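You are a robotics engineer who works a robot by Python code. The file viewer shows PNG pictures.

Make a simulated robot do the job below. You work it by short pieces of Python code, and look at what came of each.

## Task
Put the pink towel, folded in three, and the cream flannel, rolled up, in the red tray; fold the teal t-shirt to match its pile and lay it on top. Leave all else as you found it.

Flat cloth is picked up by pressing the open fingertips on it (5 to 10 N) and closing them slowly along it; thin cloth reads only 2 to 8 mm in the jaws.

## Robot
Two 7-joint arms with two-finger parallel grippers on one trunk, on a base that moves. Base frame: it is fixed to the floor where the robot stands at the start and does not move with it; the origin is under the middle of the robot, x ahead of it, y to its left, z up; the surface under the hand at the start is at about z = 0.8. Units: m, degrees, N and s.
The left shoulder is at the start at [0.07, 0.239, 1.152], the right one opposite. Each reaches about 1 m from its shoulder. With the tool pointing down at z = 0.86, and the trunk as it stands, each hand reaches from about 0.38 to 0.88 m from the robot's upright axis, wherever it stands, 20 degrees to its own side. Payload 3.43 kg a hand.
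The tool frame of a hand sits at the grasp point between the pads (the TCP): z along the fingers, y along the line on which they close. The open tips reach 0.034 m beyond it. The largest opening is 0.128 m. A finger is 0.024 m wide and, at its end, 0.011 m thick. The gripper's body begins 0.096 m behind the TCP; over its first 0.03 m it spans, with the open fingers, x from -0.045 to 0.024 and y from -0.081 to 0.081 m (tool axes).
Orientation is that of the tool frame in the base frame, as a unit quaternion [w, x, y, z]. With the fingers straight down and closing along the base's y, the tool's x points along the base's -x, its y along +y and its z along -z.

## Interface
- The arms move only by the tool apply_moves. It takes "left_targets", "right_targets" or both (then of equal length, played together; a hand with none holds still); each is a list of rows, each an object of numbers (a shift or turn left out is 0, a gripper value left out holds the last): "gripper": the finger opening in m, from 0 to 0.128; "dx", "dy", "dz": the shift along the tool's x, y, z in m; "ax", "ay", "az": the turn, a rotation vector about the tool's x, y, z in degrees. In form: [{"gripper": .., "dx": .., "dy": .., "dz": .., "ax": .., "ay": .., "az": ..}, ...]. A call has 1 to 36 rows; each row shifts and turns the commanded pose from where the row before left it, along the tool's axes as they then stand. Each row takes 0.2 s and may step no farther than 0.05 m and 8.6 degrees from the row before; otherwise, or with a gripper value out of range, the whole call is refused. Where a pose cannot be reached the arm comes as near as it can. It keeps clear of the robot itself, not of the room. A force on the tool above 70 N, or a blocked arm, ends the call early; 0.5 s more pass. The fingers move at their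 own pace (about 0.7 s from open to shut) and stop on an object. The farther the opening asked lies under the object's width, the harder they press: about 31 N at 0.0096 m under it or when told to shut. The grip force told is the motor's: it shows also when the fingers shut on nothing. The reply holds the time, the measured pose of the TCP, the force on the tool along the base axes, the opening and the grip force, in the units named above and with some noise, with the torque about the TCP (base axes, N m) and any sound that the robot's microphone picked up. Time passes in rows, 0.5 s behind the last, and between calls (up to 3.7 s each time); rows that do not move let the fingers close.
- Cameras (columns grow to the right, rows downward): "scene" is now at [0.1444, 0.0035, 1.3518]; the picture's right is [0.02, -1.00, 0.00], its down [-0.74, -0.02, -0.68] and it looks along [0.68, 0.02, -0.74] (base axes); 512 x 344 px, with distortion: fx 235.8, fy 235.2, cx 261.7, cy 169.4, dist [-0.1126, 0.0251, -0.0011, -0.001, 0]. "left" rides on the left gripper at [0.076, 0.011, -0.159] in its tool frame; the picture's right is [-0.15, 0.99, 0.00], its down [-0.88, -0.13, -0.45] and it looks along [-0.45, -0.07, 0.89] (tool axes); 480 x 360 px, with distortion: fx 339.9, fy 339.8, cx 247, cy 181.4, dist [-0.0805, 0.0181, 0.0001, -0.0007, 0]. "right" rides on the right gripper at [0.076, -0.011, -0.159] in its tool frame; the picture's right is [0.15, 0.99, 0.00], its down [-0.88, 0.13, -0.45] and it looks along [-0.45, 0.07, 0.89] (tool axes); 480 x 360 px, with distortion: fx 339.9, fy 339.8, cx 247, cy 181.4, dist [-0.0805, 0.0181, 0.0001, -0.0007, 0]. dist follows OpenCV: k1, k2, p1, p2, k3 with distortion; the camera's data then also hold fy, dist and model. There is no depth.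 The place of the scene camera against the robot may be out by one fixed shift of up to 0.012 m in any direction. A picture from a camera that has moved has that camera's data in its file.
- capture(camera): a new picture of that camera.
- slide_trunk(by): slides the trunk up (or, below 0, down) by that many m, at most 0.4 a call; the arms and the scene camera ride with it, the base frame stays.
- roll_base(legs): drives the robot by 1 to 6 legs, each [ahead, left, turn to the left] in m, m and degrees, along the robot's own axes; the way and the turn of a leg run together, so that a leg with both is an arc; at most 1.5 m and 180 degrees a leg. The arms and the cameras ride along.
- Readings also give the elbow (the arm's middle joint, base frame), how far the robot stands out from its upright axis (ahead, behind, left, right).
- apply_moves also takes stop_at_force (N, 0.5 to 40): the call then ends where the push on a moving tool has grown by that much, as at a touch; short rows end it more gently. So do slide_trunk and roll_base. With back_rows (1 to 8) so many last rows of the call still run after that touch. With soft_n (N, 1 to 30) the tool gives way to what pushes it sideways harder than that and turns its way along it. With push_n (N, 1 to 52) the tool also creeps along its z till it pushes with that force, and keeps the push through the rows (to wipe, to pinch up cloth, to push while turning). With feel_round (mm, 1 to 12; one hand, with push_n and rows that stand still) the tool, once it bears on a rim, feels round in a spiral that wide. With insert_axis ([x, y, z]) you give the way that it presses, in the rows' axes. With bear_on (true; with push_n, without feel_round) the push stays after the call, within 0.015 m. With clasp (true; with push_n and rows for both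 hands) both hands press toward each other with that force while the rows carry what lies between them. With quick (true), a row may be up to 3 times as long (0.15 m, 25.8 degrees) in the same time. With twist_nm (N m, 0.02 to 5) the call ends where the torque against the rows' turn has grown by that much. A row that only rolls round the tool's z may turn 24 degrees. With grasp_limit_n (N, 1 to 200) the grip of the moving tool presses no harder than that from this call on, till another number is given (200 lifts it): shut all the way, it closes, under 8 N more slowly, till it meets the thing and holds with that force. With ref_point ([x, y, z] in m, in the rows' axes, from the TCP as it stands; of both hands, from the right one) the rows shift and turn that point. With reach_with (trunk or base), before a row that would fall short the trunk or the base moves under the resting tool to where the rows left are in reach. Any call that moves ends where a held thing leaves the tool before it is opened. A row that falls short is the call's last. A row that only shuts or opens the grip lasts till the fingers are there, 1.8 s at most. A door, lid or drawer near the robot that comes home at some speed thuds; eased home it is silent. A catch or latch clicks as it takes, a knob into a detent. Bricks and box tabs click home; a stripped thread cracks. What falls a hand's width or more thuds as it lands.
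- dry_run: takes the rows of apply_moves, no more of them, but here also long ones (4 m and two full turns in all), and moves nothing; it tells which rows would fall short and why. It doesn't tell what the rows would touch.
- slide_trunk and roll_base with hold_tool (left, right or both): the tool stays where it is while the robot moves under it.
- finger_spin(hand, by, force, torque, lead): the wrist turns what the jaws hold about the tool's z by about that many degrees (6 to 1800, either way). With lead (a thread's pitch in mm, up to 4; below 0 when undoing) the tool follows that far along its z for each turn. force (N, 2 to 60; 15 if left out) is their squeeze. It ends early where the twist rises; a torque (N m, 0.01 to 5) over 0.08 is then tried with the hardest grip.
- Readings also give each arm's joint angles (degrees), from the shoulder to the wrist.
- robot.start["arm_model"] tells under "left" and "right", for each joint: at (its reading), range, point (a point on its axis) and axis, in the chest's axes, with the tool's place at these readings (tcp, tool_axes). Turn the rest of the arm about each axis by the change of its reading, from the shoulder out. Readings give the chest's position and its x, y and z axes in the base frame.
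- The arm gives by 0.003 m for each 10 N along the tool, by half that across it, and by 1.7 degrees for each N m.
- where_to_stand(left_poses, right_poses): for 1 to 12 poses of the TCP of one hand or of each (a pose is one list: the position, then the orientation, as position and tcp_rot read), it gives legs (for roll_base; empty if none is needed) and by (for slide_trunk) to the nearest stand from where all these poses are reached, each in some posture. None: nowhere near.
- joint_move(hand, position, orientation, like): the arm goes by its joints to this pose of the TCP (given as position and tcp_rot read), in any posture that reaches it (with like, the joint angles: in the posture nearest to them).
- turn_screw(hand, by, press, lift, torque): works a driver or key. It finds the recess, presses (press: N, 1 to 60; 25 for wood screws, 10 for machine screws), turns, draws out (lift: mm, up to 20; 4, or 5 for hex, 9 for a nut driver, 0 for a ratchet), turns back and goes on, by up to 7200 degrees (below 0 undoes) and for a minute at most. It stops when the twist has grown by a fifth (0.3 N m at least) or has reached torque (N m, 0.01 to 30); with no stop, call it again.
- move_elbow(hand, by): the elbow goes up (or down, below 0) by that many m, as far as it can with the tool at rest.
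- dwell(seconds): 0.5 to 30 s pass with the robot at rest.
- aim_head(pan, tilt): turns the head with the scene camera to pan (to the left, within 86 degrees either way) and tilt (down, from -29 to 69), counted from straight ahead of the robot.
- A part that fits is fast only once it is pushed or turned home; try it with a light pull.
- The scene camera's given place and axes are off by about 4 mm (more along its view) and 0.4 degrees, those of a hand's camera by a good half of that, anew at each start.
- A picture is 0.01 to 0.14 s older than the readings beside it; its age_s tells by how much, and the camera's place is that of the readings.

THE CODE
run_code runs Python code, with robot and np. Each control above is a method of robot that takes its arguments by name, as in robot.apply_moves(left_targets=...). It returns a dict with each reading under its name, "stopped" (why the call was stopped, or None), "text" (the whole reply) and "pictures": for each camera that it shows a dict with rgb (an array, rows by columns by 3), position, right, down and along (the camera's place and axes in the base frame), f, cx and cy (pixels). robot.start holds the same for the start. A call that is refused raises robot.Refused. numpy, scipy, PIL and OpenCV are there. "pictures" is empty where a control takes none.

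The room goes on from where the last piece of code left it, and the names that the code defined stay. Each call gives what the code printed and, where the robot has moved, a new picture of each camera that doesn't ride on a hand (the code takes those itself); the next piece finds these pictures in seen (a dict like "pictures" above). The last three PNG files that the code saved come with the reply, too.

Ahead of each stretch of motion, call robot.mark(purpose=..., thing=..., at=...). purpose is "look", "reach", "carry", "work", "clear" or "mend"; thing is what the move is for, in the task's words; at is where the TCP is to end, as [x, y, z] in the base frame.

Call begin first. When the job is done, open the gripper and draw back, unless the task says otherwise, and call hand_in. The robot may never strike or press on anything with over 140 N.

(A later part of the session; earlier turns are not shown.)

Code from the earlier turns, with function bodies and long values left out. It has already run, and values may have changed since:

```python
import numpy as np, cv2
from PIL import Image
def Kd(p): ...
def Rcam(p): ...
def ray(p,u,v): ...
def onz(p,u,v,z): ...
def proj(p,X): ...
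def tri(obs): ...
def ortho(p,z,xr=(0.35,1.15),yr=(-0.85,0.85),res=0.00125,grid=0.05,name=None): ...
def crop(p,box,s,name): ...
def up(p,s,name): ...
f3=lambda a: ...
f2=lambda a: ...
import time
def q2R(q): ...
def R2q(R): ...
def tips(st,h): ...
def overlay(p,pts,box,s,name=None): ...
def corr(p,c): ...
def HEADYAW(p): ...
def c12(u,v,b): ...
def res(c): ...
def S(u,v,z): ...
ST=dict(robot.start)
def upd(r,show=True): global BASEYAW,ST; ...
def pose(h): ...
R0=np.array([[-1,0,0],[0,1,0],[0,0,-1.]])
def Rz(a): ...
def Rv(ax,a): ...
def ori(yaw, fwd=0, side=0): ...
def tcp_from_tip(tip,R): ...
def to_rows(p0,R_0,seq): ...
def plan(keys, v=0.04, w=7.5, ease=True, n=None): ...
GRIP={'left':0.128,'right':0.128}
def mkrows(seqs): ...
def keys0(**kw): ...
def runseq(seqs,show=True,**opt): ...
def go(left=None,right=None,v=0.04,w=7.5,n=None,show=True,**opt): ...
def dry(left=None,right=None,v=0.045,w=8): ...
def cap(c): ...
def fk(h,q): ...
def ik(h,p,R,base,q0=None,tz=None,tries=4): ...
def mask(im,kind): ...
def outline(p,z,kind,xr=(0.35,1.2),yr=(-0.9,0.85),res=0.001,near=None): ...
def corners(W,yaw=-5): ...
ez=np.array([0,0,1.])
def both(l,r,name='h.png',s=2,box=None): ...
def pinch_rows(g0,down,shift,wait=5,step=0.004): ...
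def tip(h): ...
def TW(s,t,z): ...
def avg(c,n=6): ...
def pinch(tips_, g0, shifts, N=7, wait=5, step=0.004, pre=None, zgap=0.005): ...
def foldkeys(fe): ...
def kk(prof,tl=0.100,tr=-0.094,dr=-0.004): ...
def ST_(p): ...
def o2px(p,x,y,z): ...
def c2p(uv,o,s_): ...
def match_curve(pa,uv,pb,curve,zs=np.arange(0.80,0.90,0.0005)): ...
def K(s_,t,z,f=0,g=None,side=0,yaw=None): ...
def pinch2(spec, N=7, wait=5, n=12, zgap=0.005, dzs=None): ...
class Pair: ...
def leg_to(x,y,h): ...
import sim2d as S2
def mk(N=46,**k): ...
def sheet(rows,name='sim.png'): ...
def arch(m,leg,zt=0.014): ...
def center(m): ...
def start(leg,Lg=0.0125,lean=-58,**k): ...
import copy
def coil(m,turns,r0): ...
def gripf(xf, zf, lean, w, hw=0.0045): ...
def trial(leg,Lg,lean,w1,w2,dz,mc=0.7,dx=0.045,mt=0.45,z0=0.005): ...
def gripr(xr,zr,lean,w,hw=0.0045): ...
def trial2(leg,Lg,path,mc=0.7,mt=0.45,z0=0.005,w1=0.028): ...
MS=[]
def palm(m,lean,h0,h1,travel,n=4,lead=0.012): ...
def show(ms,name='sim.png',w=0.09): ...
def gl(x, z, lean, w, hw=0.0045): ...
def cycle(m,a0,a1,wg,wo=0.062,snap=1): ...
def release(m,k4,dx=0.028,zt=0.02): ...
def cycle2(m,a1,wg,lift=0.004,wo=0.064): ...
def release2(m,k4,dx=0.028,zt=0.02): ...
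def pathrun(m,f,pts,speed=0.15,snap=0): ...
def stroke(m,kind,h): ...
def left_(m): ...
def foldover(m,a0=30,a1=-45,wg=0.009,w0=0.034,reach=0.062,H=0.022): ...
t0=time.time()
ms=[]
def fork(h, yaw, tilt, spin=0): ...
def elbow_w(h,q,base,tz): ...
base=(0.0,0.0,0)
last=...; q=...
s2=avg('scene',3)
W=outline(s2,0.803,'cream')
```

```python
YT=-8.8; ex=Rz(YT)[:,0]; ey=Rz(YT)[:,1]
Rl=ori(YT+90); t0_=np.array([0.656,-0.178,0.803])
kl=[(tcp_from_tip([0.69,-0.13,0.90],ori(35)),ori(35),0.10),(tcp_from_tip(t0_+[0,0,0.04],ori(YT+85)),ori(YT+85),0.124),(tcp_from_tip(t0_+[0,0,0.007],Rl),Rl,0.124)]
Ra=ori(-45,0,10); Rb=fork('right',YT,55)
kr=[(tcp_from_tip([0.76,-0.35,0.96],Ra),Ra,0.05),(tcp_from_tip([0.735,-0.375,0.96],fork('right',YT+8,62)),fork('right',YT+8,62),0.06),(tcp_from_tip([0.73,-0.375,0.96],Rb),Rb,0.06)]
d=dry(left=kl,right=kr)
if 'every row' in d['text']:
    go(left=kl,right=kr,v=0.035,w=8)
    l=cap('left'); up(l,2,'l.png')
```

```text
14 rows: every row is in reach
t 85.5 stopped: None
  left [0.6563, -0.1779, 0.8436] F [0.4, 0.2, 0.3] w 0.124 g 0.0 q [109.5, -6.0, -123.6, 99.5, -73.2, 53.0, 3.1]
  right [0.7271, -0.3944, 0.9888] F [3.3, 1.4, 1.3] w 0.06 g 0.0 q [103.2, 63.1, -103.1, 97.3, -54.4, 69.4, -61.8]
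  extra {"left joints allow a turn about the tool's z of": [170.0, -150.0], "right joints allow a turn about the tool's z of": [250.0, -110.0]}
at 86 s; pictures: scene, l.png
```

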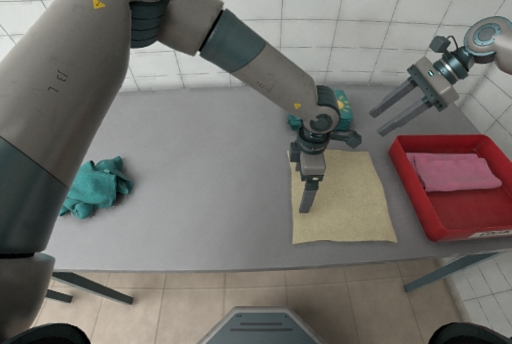

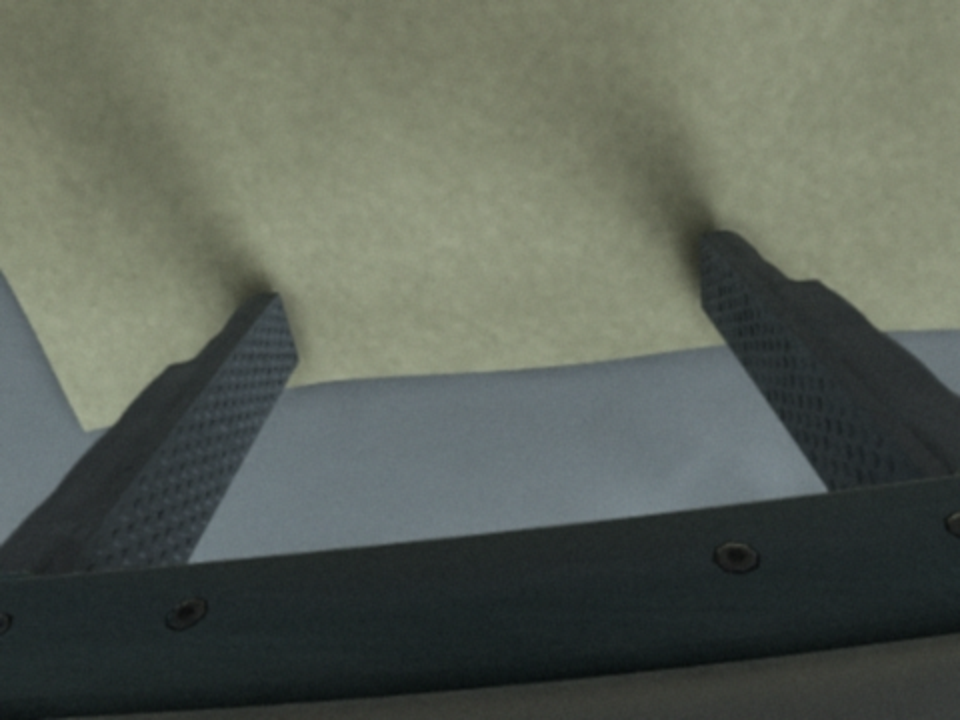

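```python
p,R=pose('left'); dv=R.T@np.array([0.006,0.228,0]); 
sp=np.array([0.3,0.7]+[1]*9+[0.7,0.3]); sp/=sp.sum()
rows=[dict(dz=0.003)]+[dict(dz=0.0)]*3+[dict(dx=float(dv[0]*k),dy=float(dv[1]*k)) for k in sp]
robot.mark(purpose='work',thing='cream flannel',at=list(p+[0.006,0.228,-0.006]))
upd(robot.apply_moves(left_targets=rows,push_n=4))
s2=avg('scene',3); ortho(s2,0.803,(0.4,1.0),(-0.45,0.4),0.001,name='o.png')
W=outline(s2,0.803,'cream'); print(corners(W,-9))
```

```text
t 89.5 stopped: None
  left [0.6612, 0.0492, 0.838] F [0.1, -1.1, 4.8] w 0.124 g 0.0 q [114.6, 20.5, -135.2, 125.3, -90.0, 47.9, 4.7]
  right [0.7269, -0.3949, 0.9882] F [3.3, 1.7, 1.0] w 0.06 g 0.1 q [103.1, 63.1, -103.1, 97.2, -54.3, 69.4, -62.1]
  extra {"left joints allow a turn about the tool's z of": [170.0, -170.0]}
{'NL': array([0.516, 0.102]), 'NR': array([ 0.478, -0.152]), 'FR': array([ 0.772, -0.201]), 'FL': array([0.804, 0.033])}
at 89 s; pictures: scene, o.png
```

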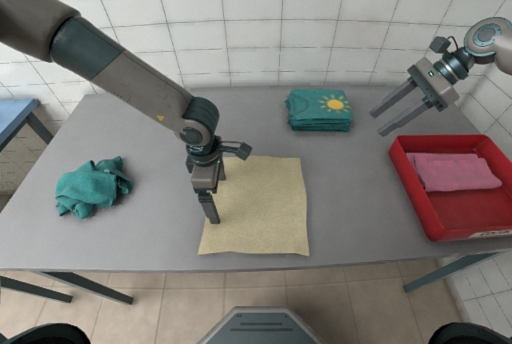

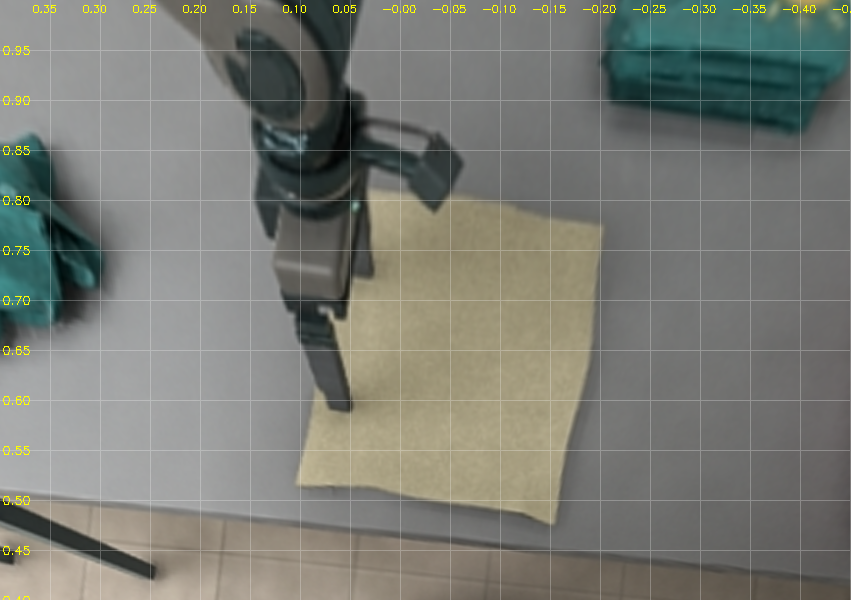

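```python
def tcp_c(c,R): return np.array(c,float)-R@np.array([-0.012,0,0.034])
TILT=22; G0=0.064
RL=fork('left',YT,TILT); RR=fork('right',YT,TILT)
cL=np.array([0.807,0.002,0.803])-(0.010+G0/2)*ex; cR=np.array([0.782,-0.147,0.803])-(0.010+G0/2)*ex
pl,Rl=pose('left')
kl=[(pl+0.035*ez,Rl,0.124),(tcp_c(cL+[-0.04,0.03,0.055],fork('left',YT,55)),fork('left',YT,55),0.085),(tcp_c(cL+0.014*ez,RL),RL,G0)]
kr=[(tcp_c(cR+[-0.003,-0.17,0.145],fork('right',YT,48)),fork('right',YT,48),G0),(tcp_c(cR+[0,-0.05,0.07],fork('right',YT,33)),fork('right',YT,33),G0),(tcp_c(cR+0.014*ez,RR),RR,G0)]
d=dry(left=kl,right=kr)
if 'every row' in d['text']:
    robot.mark(purpose='reach',thing='cream flannel',at=list(tcp_c(cL,RL)))
    go(left=kl,right=kr,v=0.03,w=7)
    l=cap('left'); r=cap('right'); both(l,r); s2=avg('scene',3); crop(s2,(90,100,430,270),4,'c.png')
```

```text
11 rows: every row is in reach
t 93.4 stopped: None
  left [0.7696, 0.0363, 0.8392] F [-0.1, 0.8, 1.9] w 0.0636 g 0.1 q [64.7, 51.6, -87.6, 97.8, -35.2, 40.2, -87.5]
  right [0.7356, -0.1656, 0.8417] F [5.3, 2.3, 2.2] w 0.064 g 0.0 q [65.6, 49.9, -89.1, 100.2, -36.8, 35.8, -84.1]
  extra {"left joints allow a turn about the tool's z of": [100.0, -310.0], "right joints allow a turn about the tool's z of": [320.0, -100.0]}
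at 93 s; pictures: scene, h.png, c.png
```

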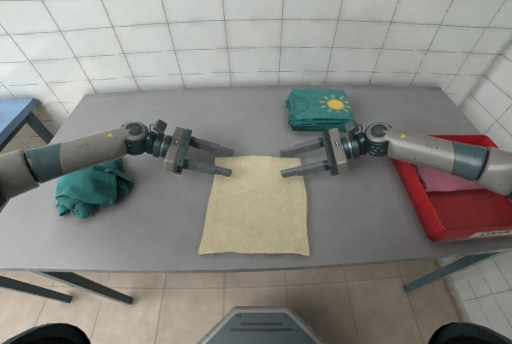

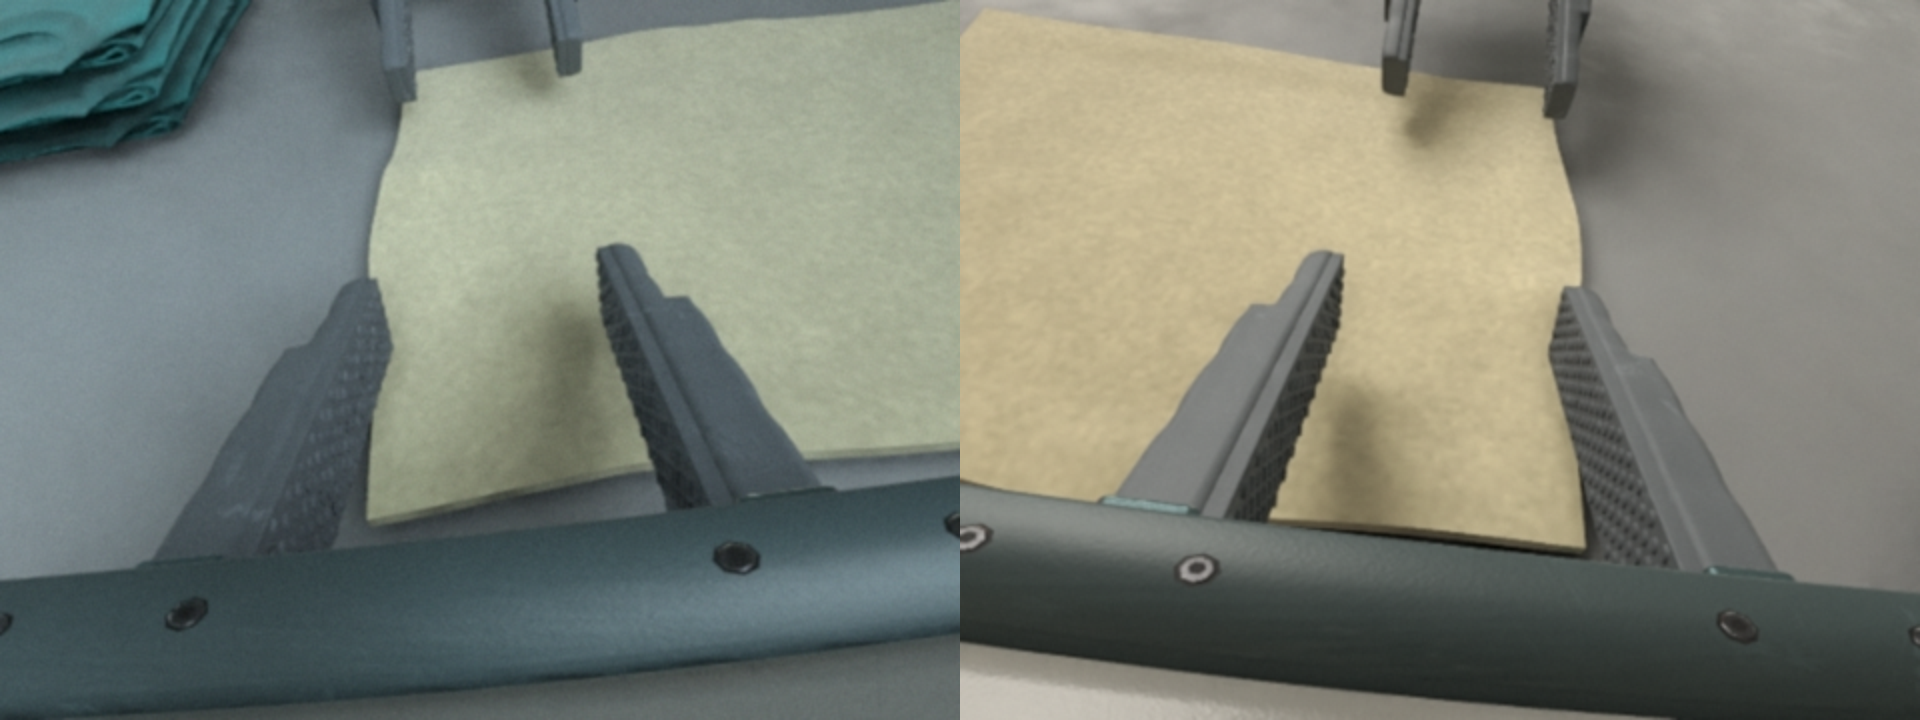

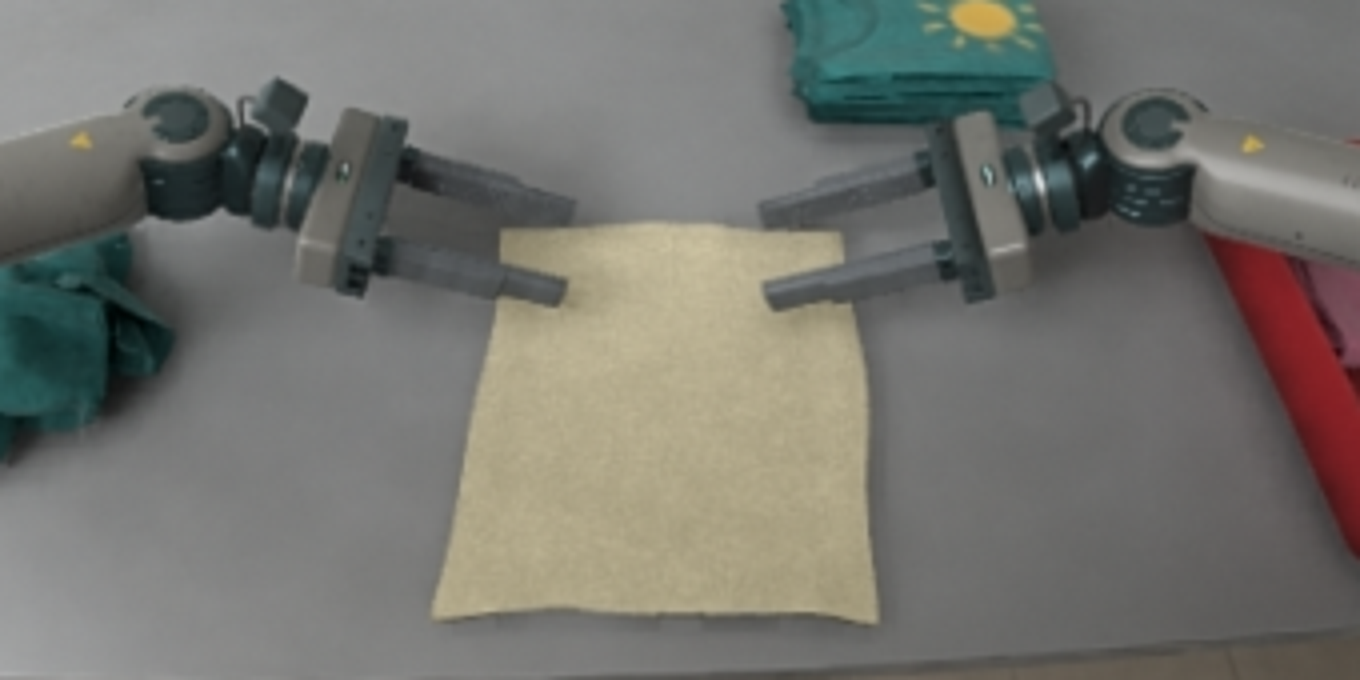

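```python
xr=(0.68,0.86);yr=(-0.24,0.10);res=0.0004
ims=[]
for cam in(l,r):
    im=ortho(cam,0.804,xr,yr,res)
    for h in('left','right'):
        p,R=pose(h)
        for sy in(-1,1):
            for o in(0,0.009):
                q=p+R@np.array([-0.012,sy*(0.032+o),0.034]); cv2.circle(im,(int((yr[1]-q[1])/res),int((xr[1]-q[0])/res)),3,(255,0,0),-1)
    ims.append(im)
Image.fromarray(np.vstack(ims)).save('o3.png')
for h in('left','right'):
    p,R=pose(h); print(p+R@np.array([-0.012,0,0.034]),np.round(R,3))
```

```text
[0.76566496 0.00964579 0.81524028] [[-0.059 -0.989 -0.137]
 [-0.373  0.149 -0.916]
 [ 0.926 -0.003 -0.378]]
[ 0.73951895 -0.13888185  0.81780895] [[ 0.062  0.989  0.137]
 [ 0.37  -0.151  0.917]
 [ 0.927 -0.006 -0.376]]
at 93 s; pictures: o3.png
```

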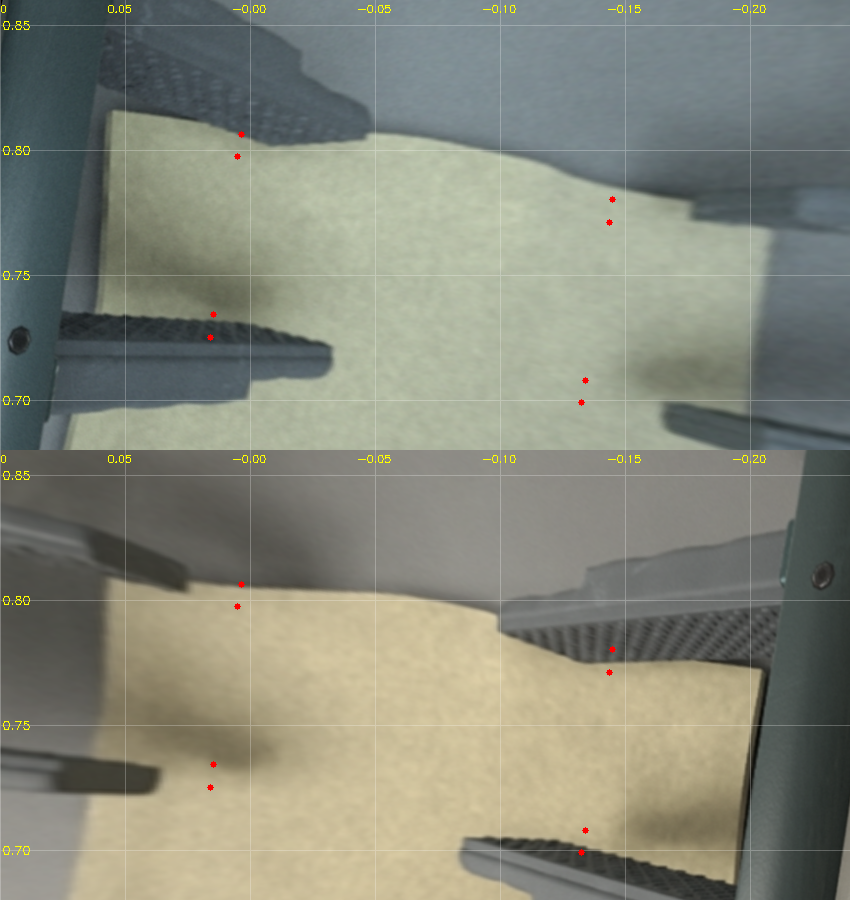

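```python
dn=np.array([-np.cos(np.radians(TILT)),0,np.sin(np.radians(TILT))])
rows={}
for h,c,R in(('left',cL,RL),('right',cR,RR)):
    sq=plan({h:[pose(h)+(None,),(tcp_c(c-0.002*ex+0.005*ez,R),R,None)]},n=2,ease=False)
    rr=mkrows(sq)[h+'_targets']+[dict(dz=0.0) for _ in range(5)]
    rr+=[dict(gripper=float(G0*(1-i/13))) for i in range(1,14)]+[dict(dz=0.0),dict(dz=0.0)]
    rows[h+'_targets']=rr
upd(robot.apply_moves(**rows,push_n=8,insert_axis=[float(x) for x in dn])); GRIP.update(left=0.0,right=0.0)
l=cap('left'); r=cap('right'); both(l,r); s2=avg('scene',3); crop(s2,(150,120,370,270),6,'c.png')
```

```text
t 105.4 stopped: None
  left [0.7682, 0.035, 0.8265] F [0.2, 1.0, 8.0] w 0.0084 g 8.2 q [62.7, 50.7, -86.7, 96.2, -34.8, 41.1, -89.1]
  right [0.7348, -0.1673, 0.8274] F [5.7, 3.7, 8.3] w 0.0048 g 30.9 q [62.7, 49.6, -87.4, 98.9, -36.6, 36.1, -86.6]
  extra {'left_mean force': [-0.1, 0.93, 7.05], 'right_mean force': [5.35, 2.56, 7.09], "left joints allow a turn about the tool's z of": [100.0, -310.0], "right joints allow a turn about the tool's z of": [320.0, -100.0]}
at 105 s; pictures: scene, h.png, c.png
```

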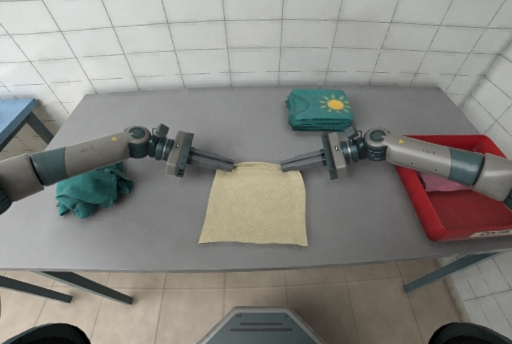

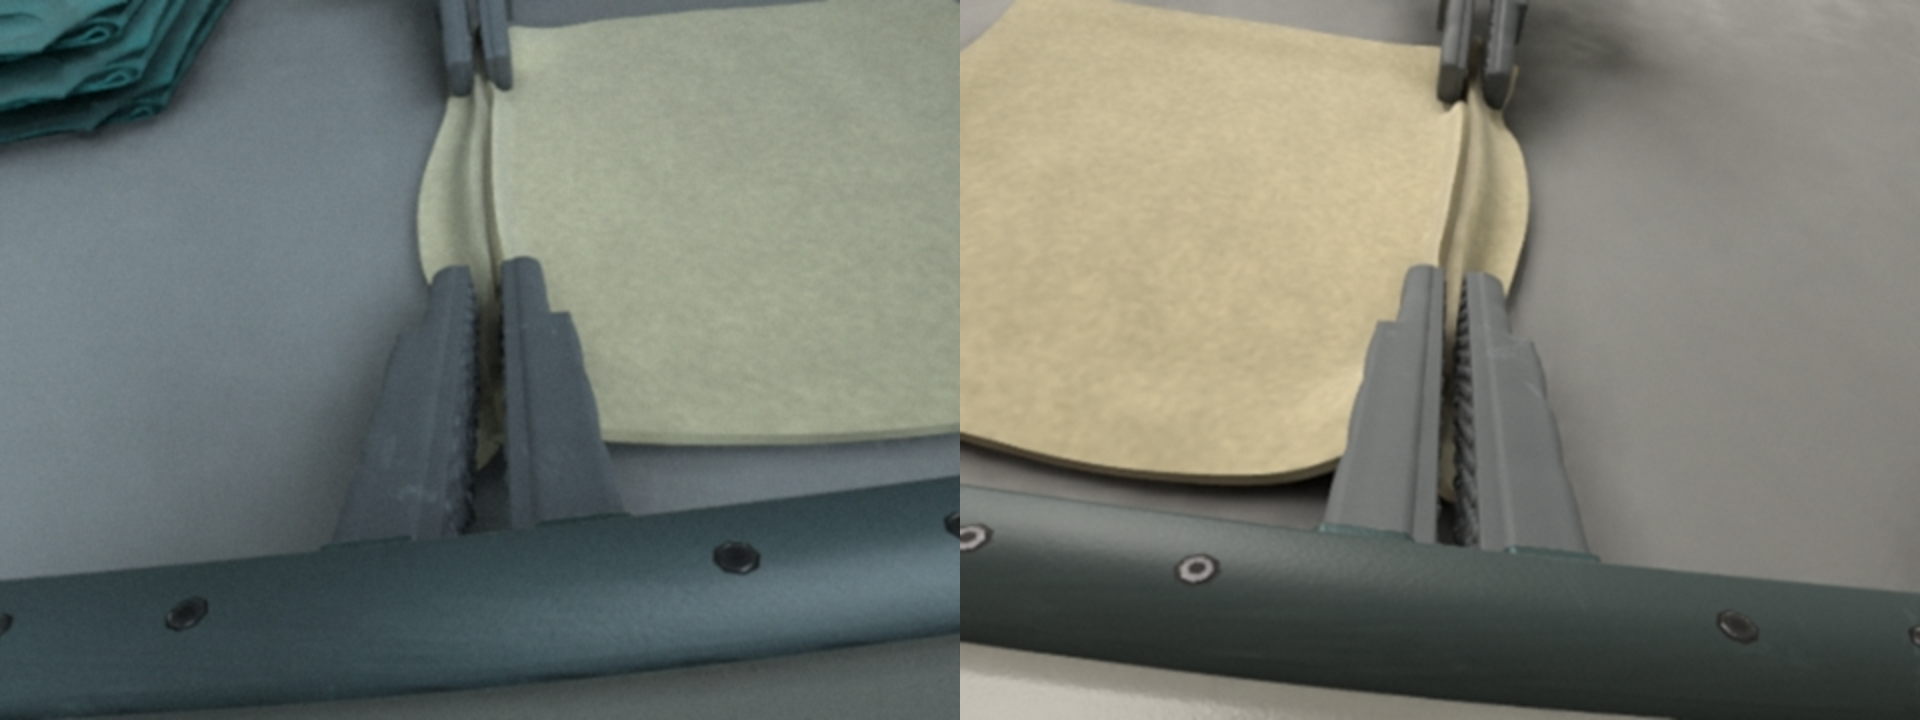

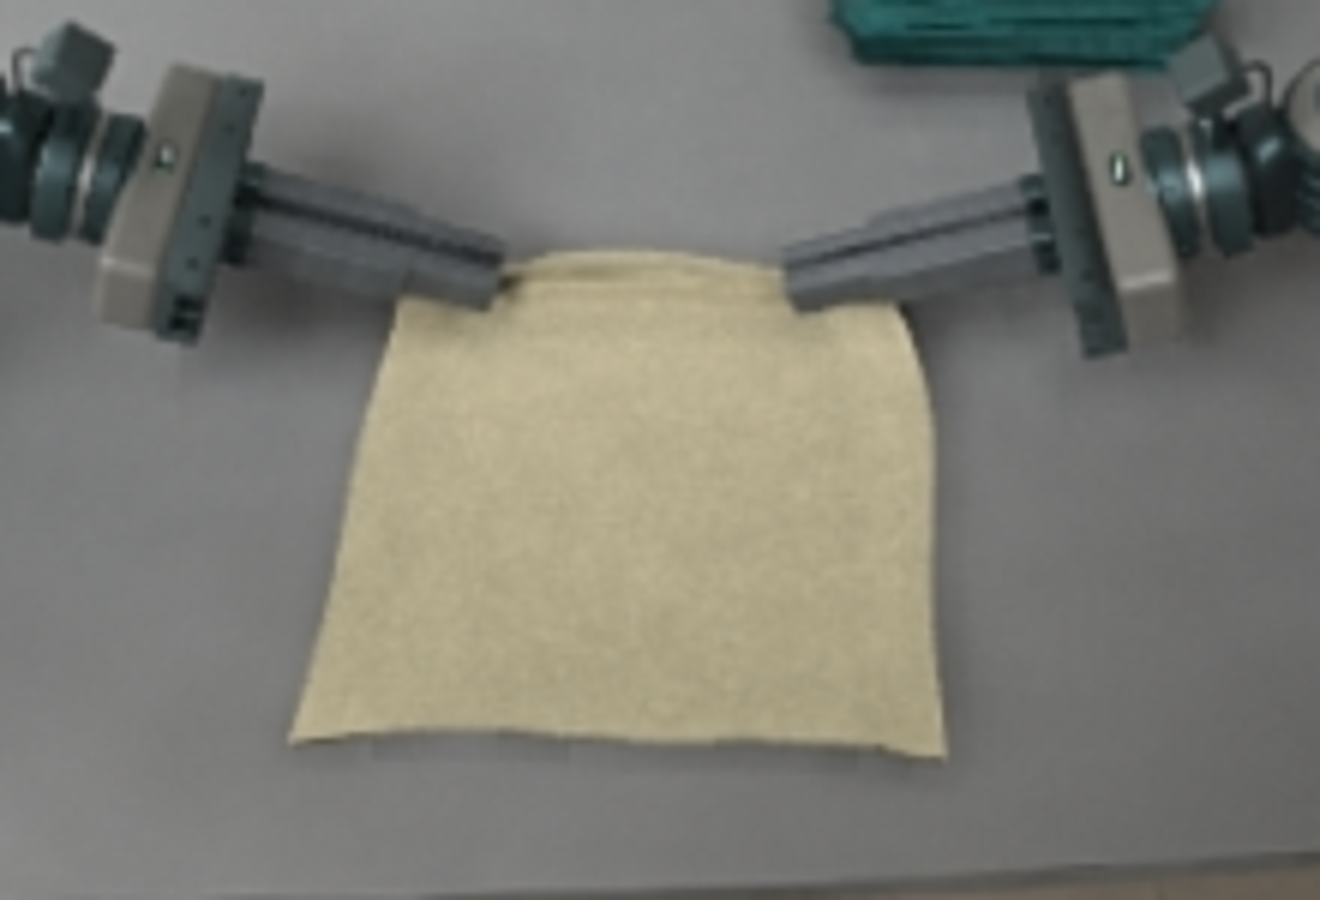

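```python
def cpt(h): p,R=pose(h); return p+R@np.array([-0.012,0,0.034])
robot.mark(purpose='work',thing='cream flannel',at=[0.70,0.045,0.98])
upd(robot.slide_trunk(by=0.17))
cl,cr=cpt('left'),cpt('right'); mid=(cl+cr)/2; sep=np.linalg.norm(cl-cr); print(mid,sep)
YT=-9.0; ex=Rz(YT)[:,0]; ey=Rz(YT)[:,1]
def fk_(m,sep,tilt,spin,g=None,vy=0):
    out={}
    for h,sg in(('left',1),('right',-1)):
        R=fork(h,YT+sg*vy,tilt,spin); out[h]=(tcp_from_tip(np.array(m)+sg*sep/2*ey,R),R,g)
    return out
M1=mid-0.045*ex; M1[2]=0.975
k=fk_(M1,sep-0.006,0,0)
go(left=[k['left']],right=[k['right']],v=0.02,w=6)
for tot in(300,330,350,375):
    n=int(np.ceil(tot/20)); d=robot.dry_run(left_targets=[dict(az=-tot/n)]*n,right_targets=[dict(az=tot/n)]*n); print(tot,d['text'])
l=cap('left'); r=cap('right'); both(l,r); s2=avg('scene',3); crop(s2,(130,110,390,280),5,'c.png')
```

```text
t 108.1 stopped: None
  left [0.7684, 0.0349, 0.9934] F [-0.6, 0.1, 1.2] w 0.008 g 6.8 q [62.6, 50.7, -86.7, 96.4, -35.5, 40.9, -88.6]
  right [0.735, -0.1674, 0.9947] F [5.1, 2.6, 2.1] w 0.0048 g 31.1 q [62.7, 49.6, -87.6, 99.2, -37.4, 35.8, -85.9]
[ 0.75171671 -0.06620683  0.9701788 ] 0.1510035747048757
t 110.0 stopped: None
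  left [0.724, 0.0462, 0.9752] F [0.6, 0.3, 1.4] w 0.008 g 6.4 q [40.2, 49.2, -69.8, 91.4, -17.3, 51.7, -113.3]
  right [0.6907, -0.1651, 0.9748] F [6.8, 2.5, 2.3] w 0.0048 g 30.6 q [38.2, 47.6, -68.0, 94.0, -19.4, 47.0, -112.1]
  extra {"left joints allow a turn about the tool's z of": [90.0, -330.0], "right joints allow a turn about the tool's z of": [340.0, -90.0]}
300 every row is in reach
330 every row is in reach
350 left hand would fall short: row 18 (row 18: joint 3, 7 at its end (1 is at the shoulder); short by 0.002 m and 13.0 degrees; another posture of the arm reaches the last pose; with reach_with the robot looks for a place from which the rows are in reach)
right hand would fall short: row 18 (row 18: joint 3, 7 at its end (1 is at the shoulder); short by 0.001 m and 9.0 degrees; another posture of the arm reaches the last pose; with reach_with the robot looks for a place from which the rows are in reach)
375 left hand would fall short: row 18, 19 (row 18: joint 3, 7 at its end (1 is at the shoulder); short by 0.001 m and 19.0 degrees; another posture of the arm reaches the last pose; with reach_with the robot looks for a place from which the rows are in reach)
right hand would fall short: row 18, 19 (row 18: joint 3, 7 at its end (1 is at the shoulder); short by 0.002 m and 15.0 degrees; another posture of the arm reaches the last pose; with reach_with the robot looks for a place from which the rows are in reach)
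at 110 s; pictures: scene, h.png, c.png
```

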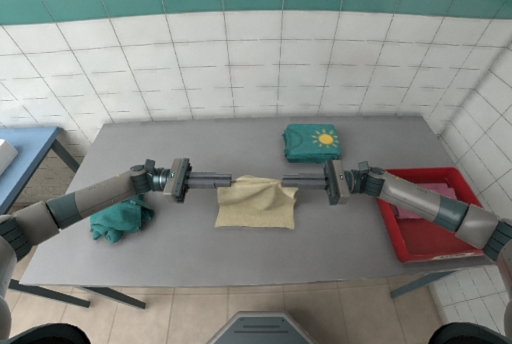

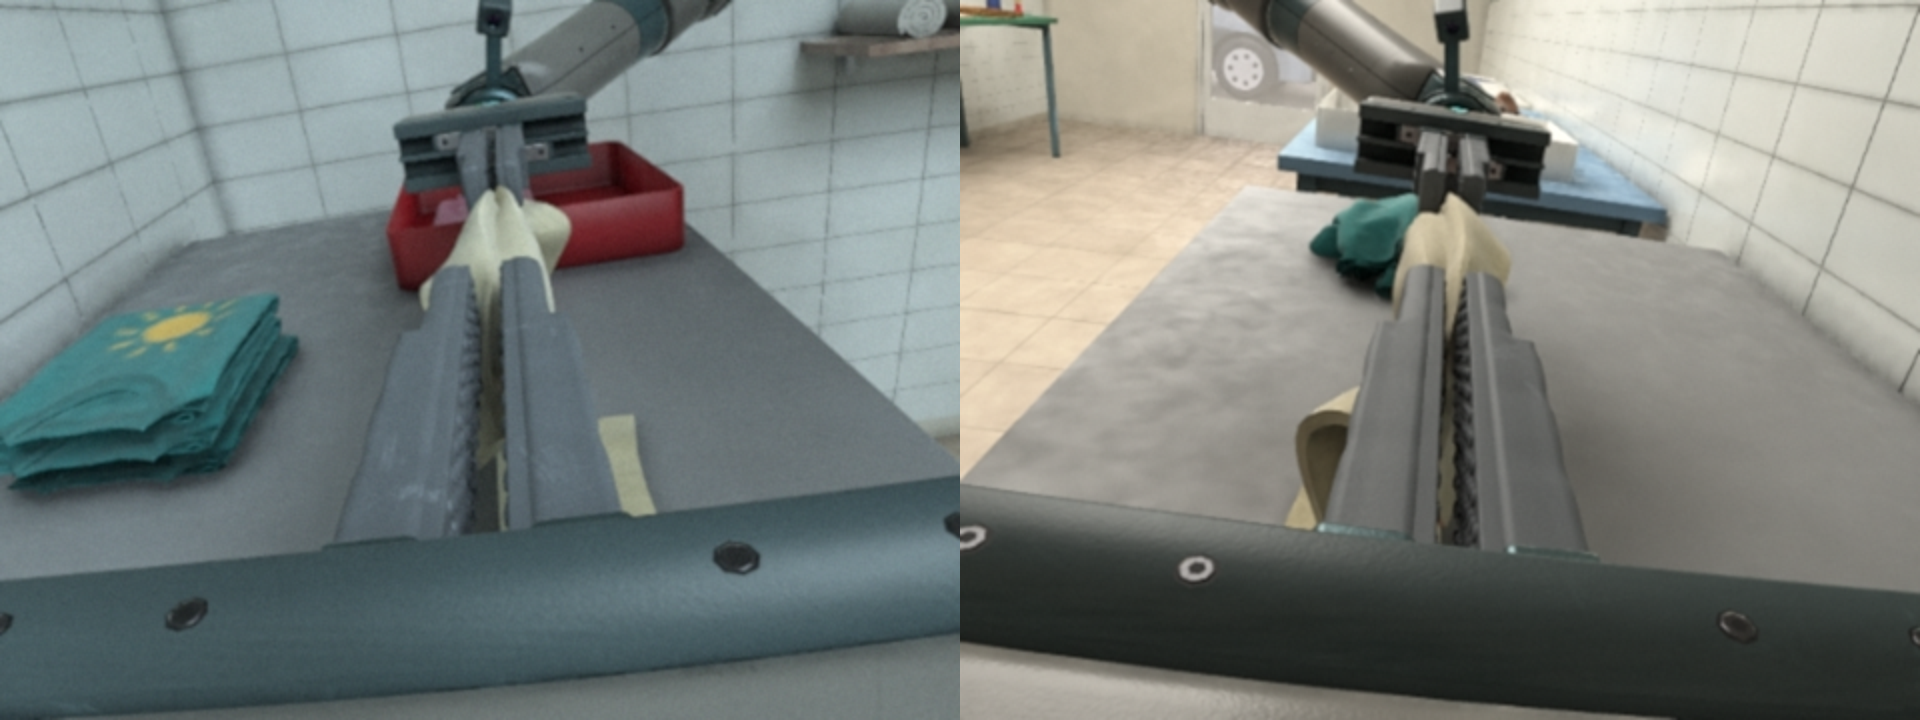

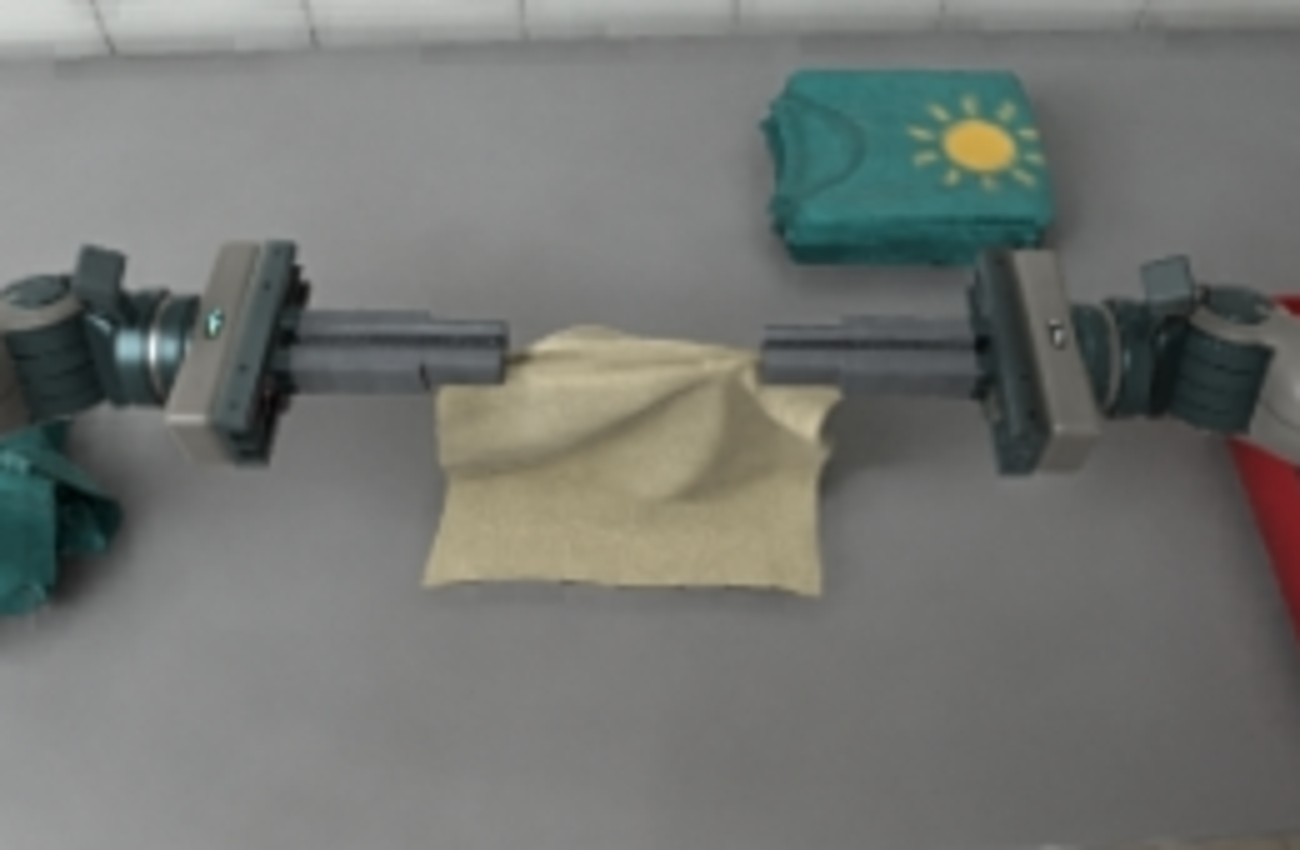

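```python
def spin(deg,step=14,dz=0.0):
    n=int(np.ceil(abs(deg)/step))+1; sp=np.ones(n); sp[0]=0.5; sp[-1]=0.5; sp/=sp.sum()
    L=[dict(az=float(-deg*k)) for k in sp]; R_=[dict(az=float(deg*k)) for k in sp]
    if dz:
        L=[dict(dz=dz)]+L; R_=[dict(dz=dz)]+R_
    return upd(robot.apply_moves(left_targets=L,right_targets=R_))
robot.mark(purpose='work',thing='cream flannel',at=list(pose('left')[0]))
spin(180,dz=-0.002)
l=cap('left'); r=cap('right'); both(l,r); s2=avg('scene',3); crop(s2,(160,130,360,260),6,'c.png')
```

```text
t 114.0 stopped: None
  left [0.7245, 0.0486, 0.9754] F [0.3, 0.6, 1.1] w 0.0036 g 31.4 q [69.7, 48.3, -116.4, 91.2, 21.1, 52.9, 35.8]
  right [0.6903, -0.1659, 0.9757] F [6.9, 3.2, 1.9] w 0.0046 g 31.4 q [68.7, 47.2, -115.2, 94.3, 23.9, 47.8, 32.9]
  extra {"left joints allow a turn about the tool's z of": [270.0, -150.0], "right joints allow a turn about the tool's z of": [160.0, -270.0]}
at 114 s; pictures: scene, h.png, c.png
```

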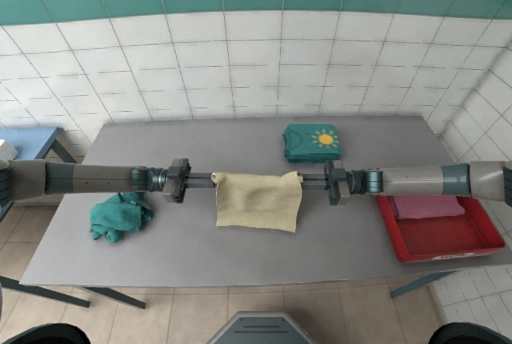

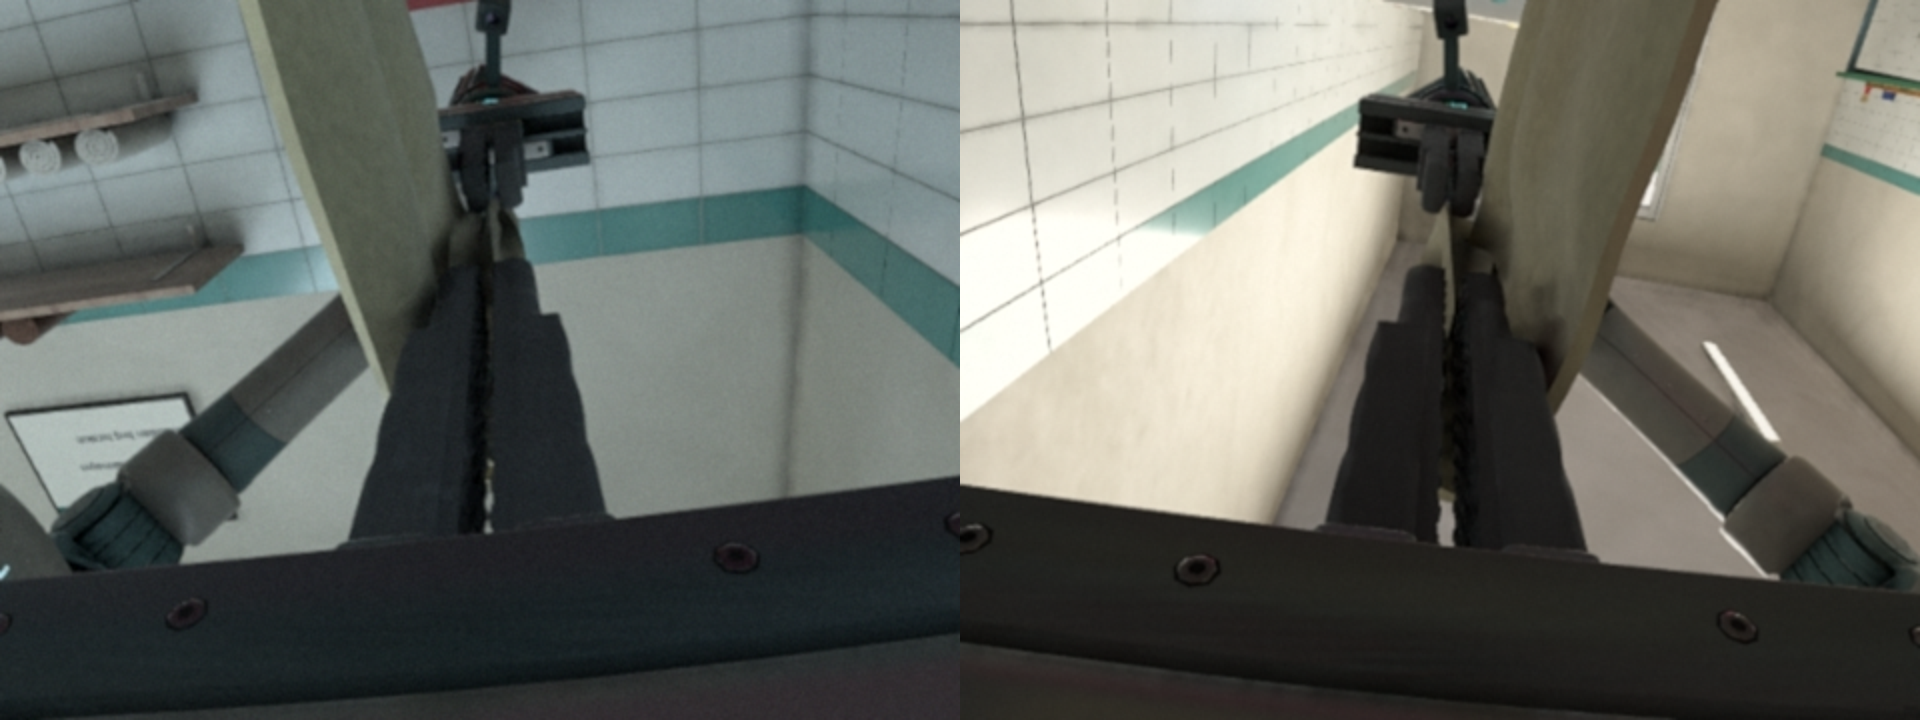

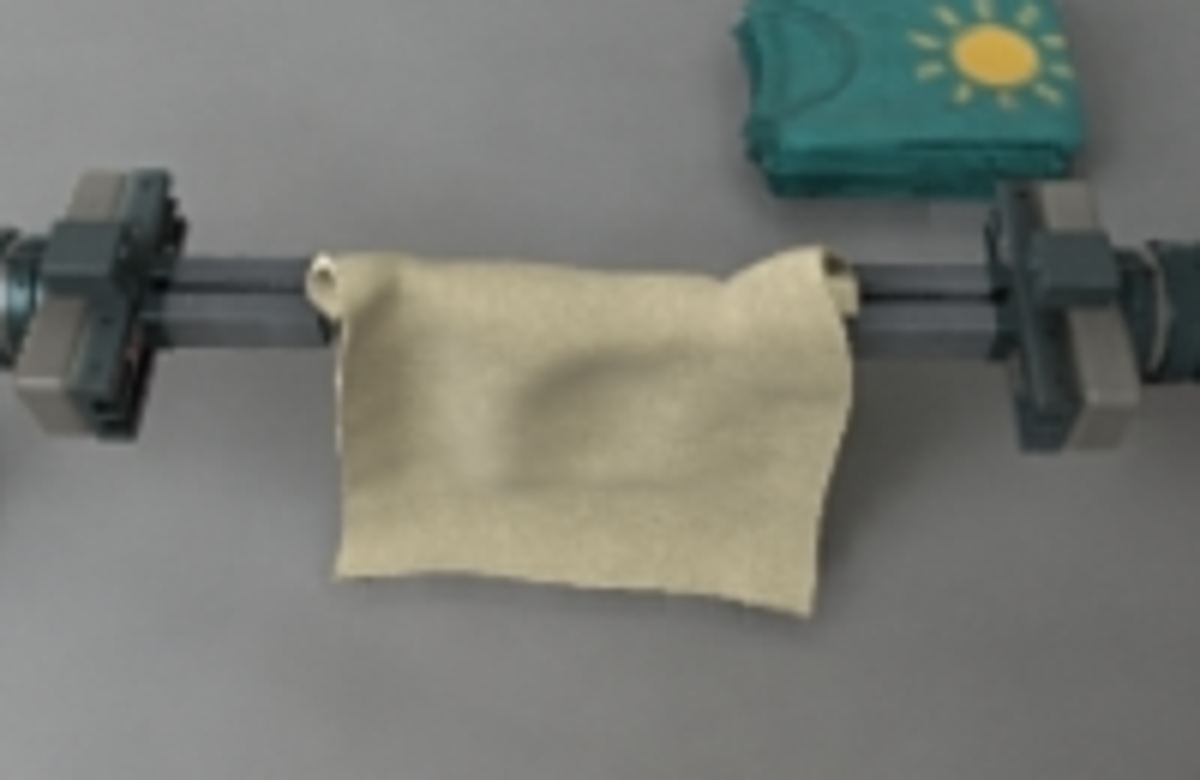

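```python
spin(146)
l=cap('left'); r=cap('right'); both(l,r); s2=avg('scene',3); crop(s2,(160,130,360,260),6,'c.png')
```

```text
t 116.9 stopped: None
  left [0.7246, 0.0482, 0.9752] F [-0.3, 0.2, 1.4] w 0.0032 g 30.9 q [80.1, 42.9, -134.9, 91.1, 36.7, 58.6, 169.7]
  right [0.6906, -0.1664, 0.9756] F [6.7, 3.2, 1.7] w 0.0046 g 30.4 q [79.7, 41.9, -134.0, 94.2, 40.3, 54.1, 166.1]
  extra {"left joints allow a turn about the tool's z of": [360.0, -10.0], "right joints allow a turn about the tool's z of": [10.0, -360.0]}
at 118 s; pictures: scene, h.png, c.png
```

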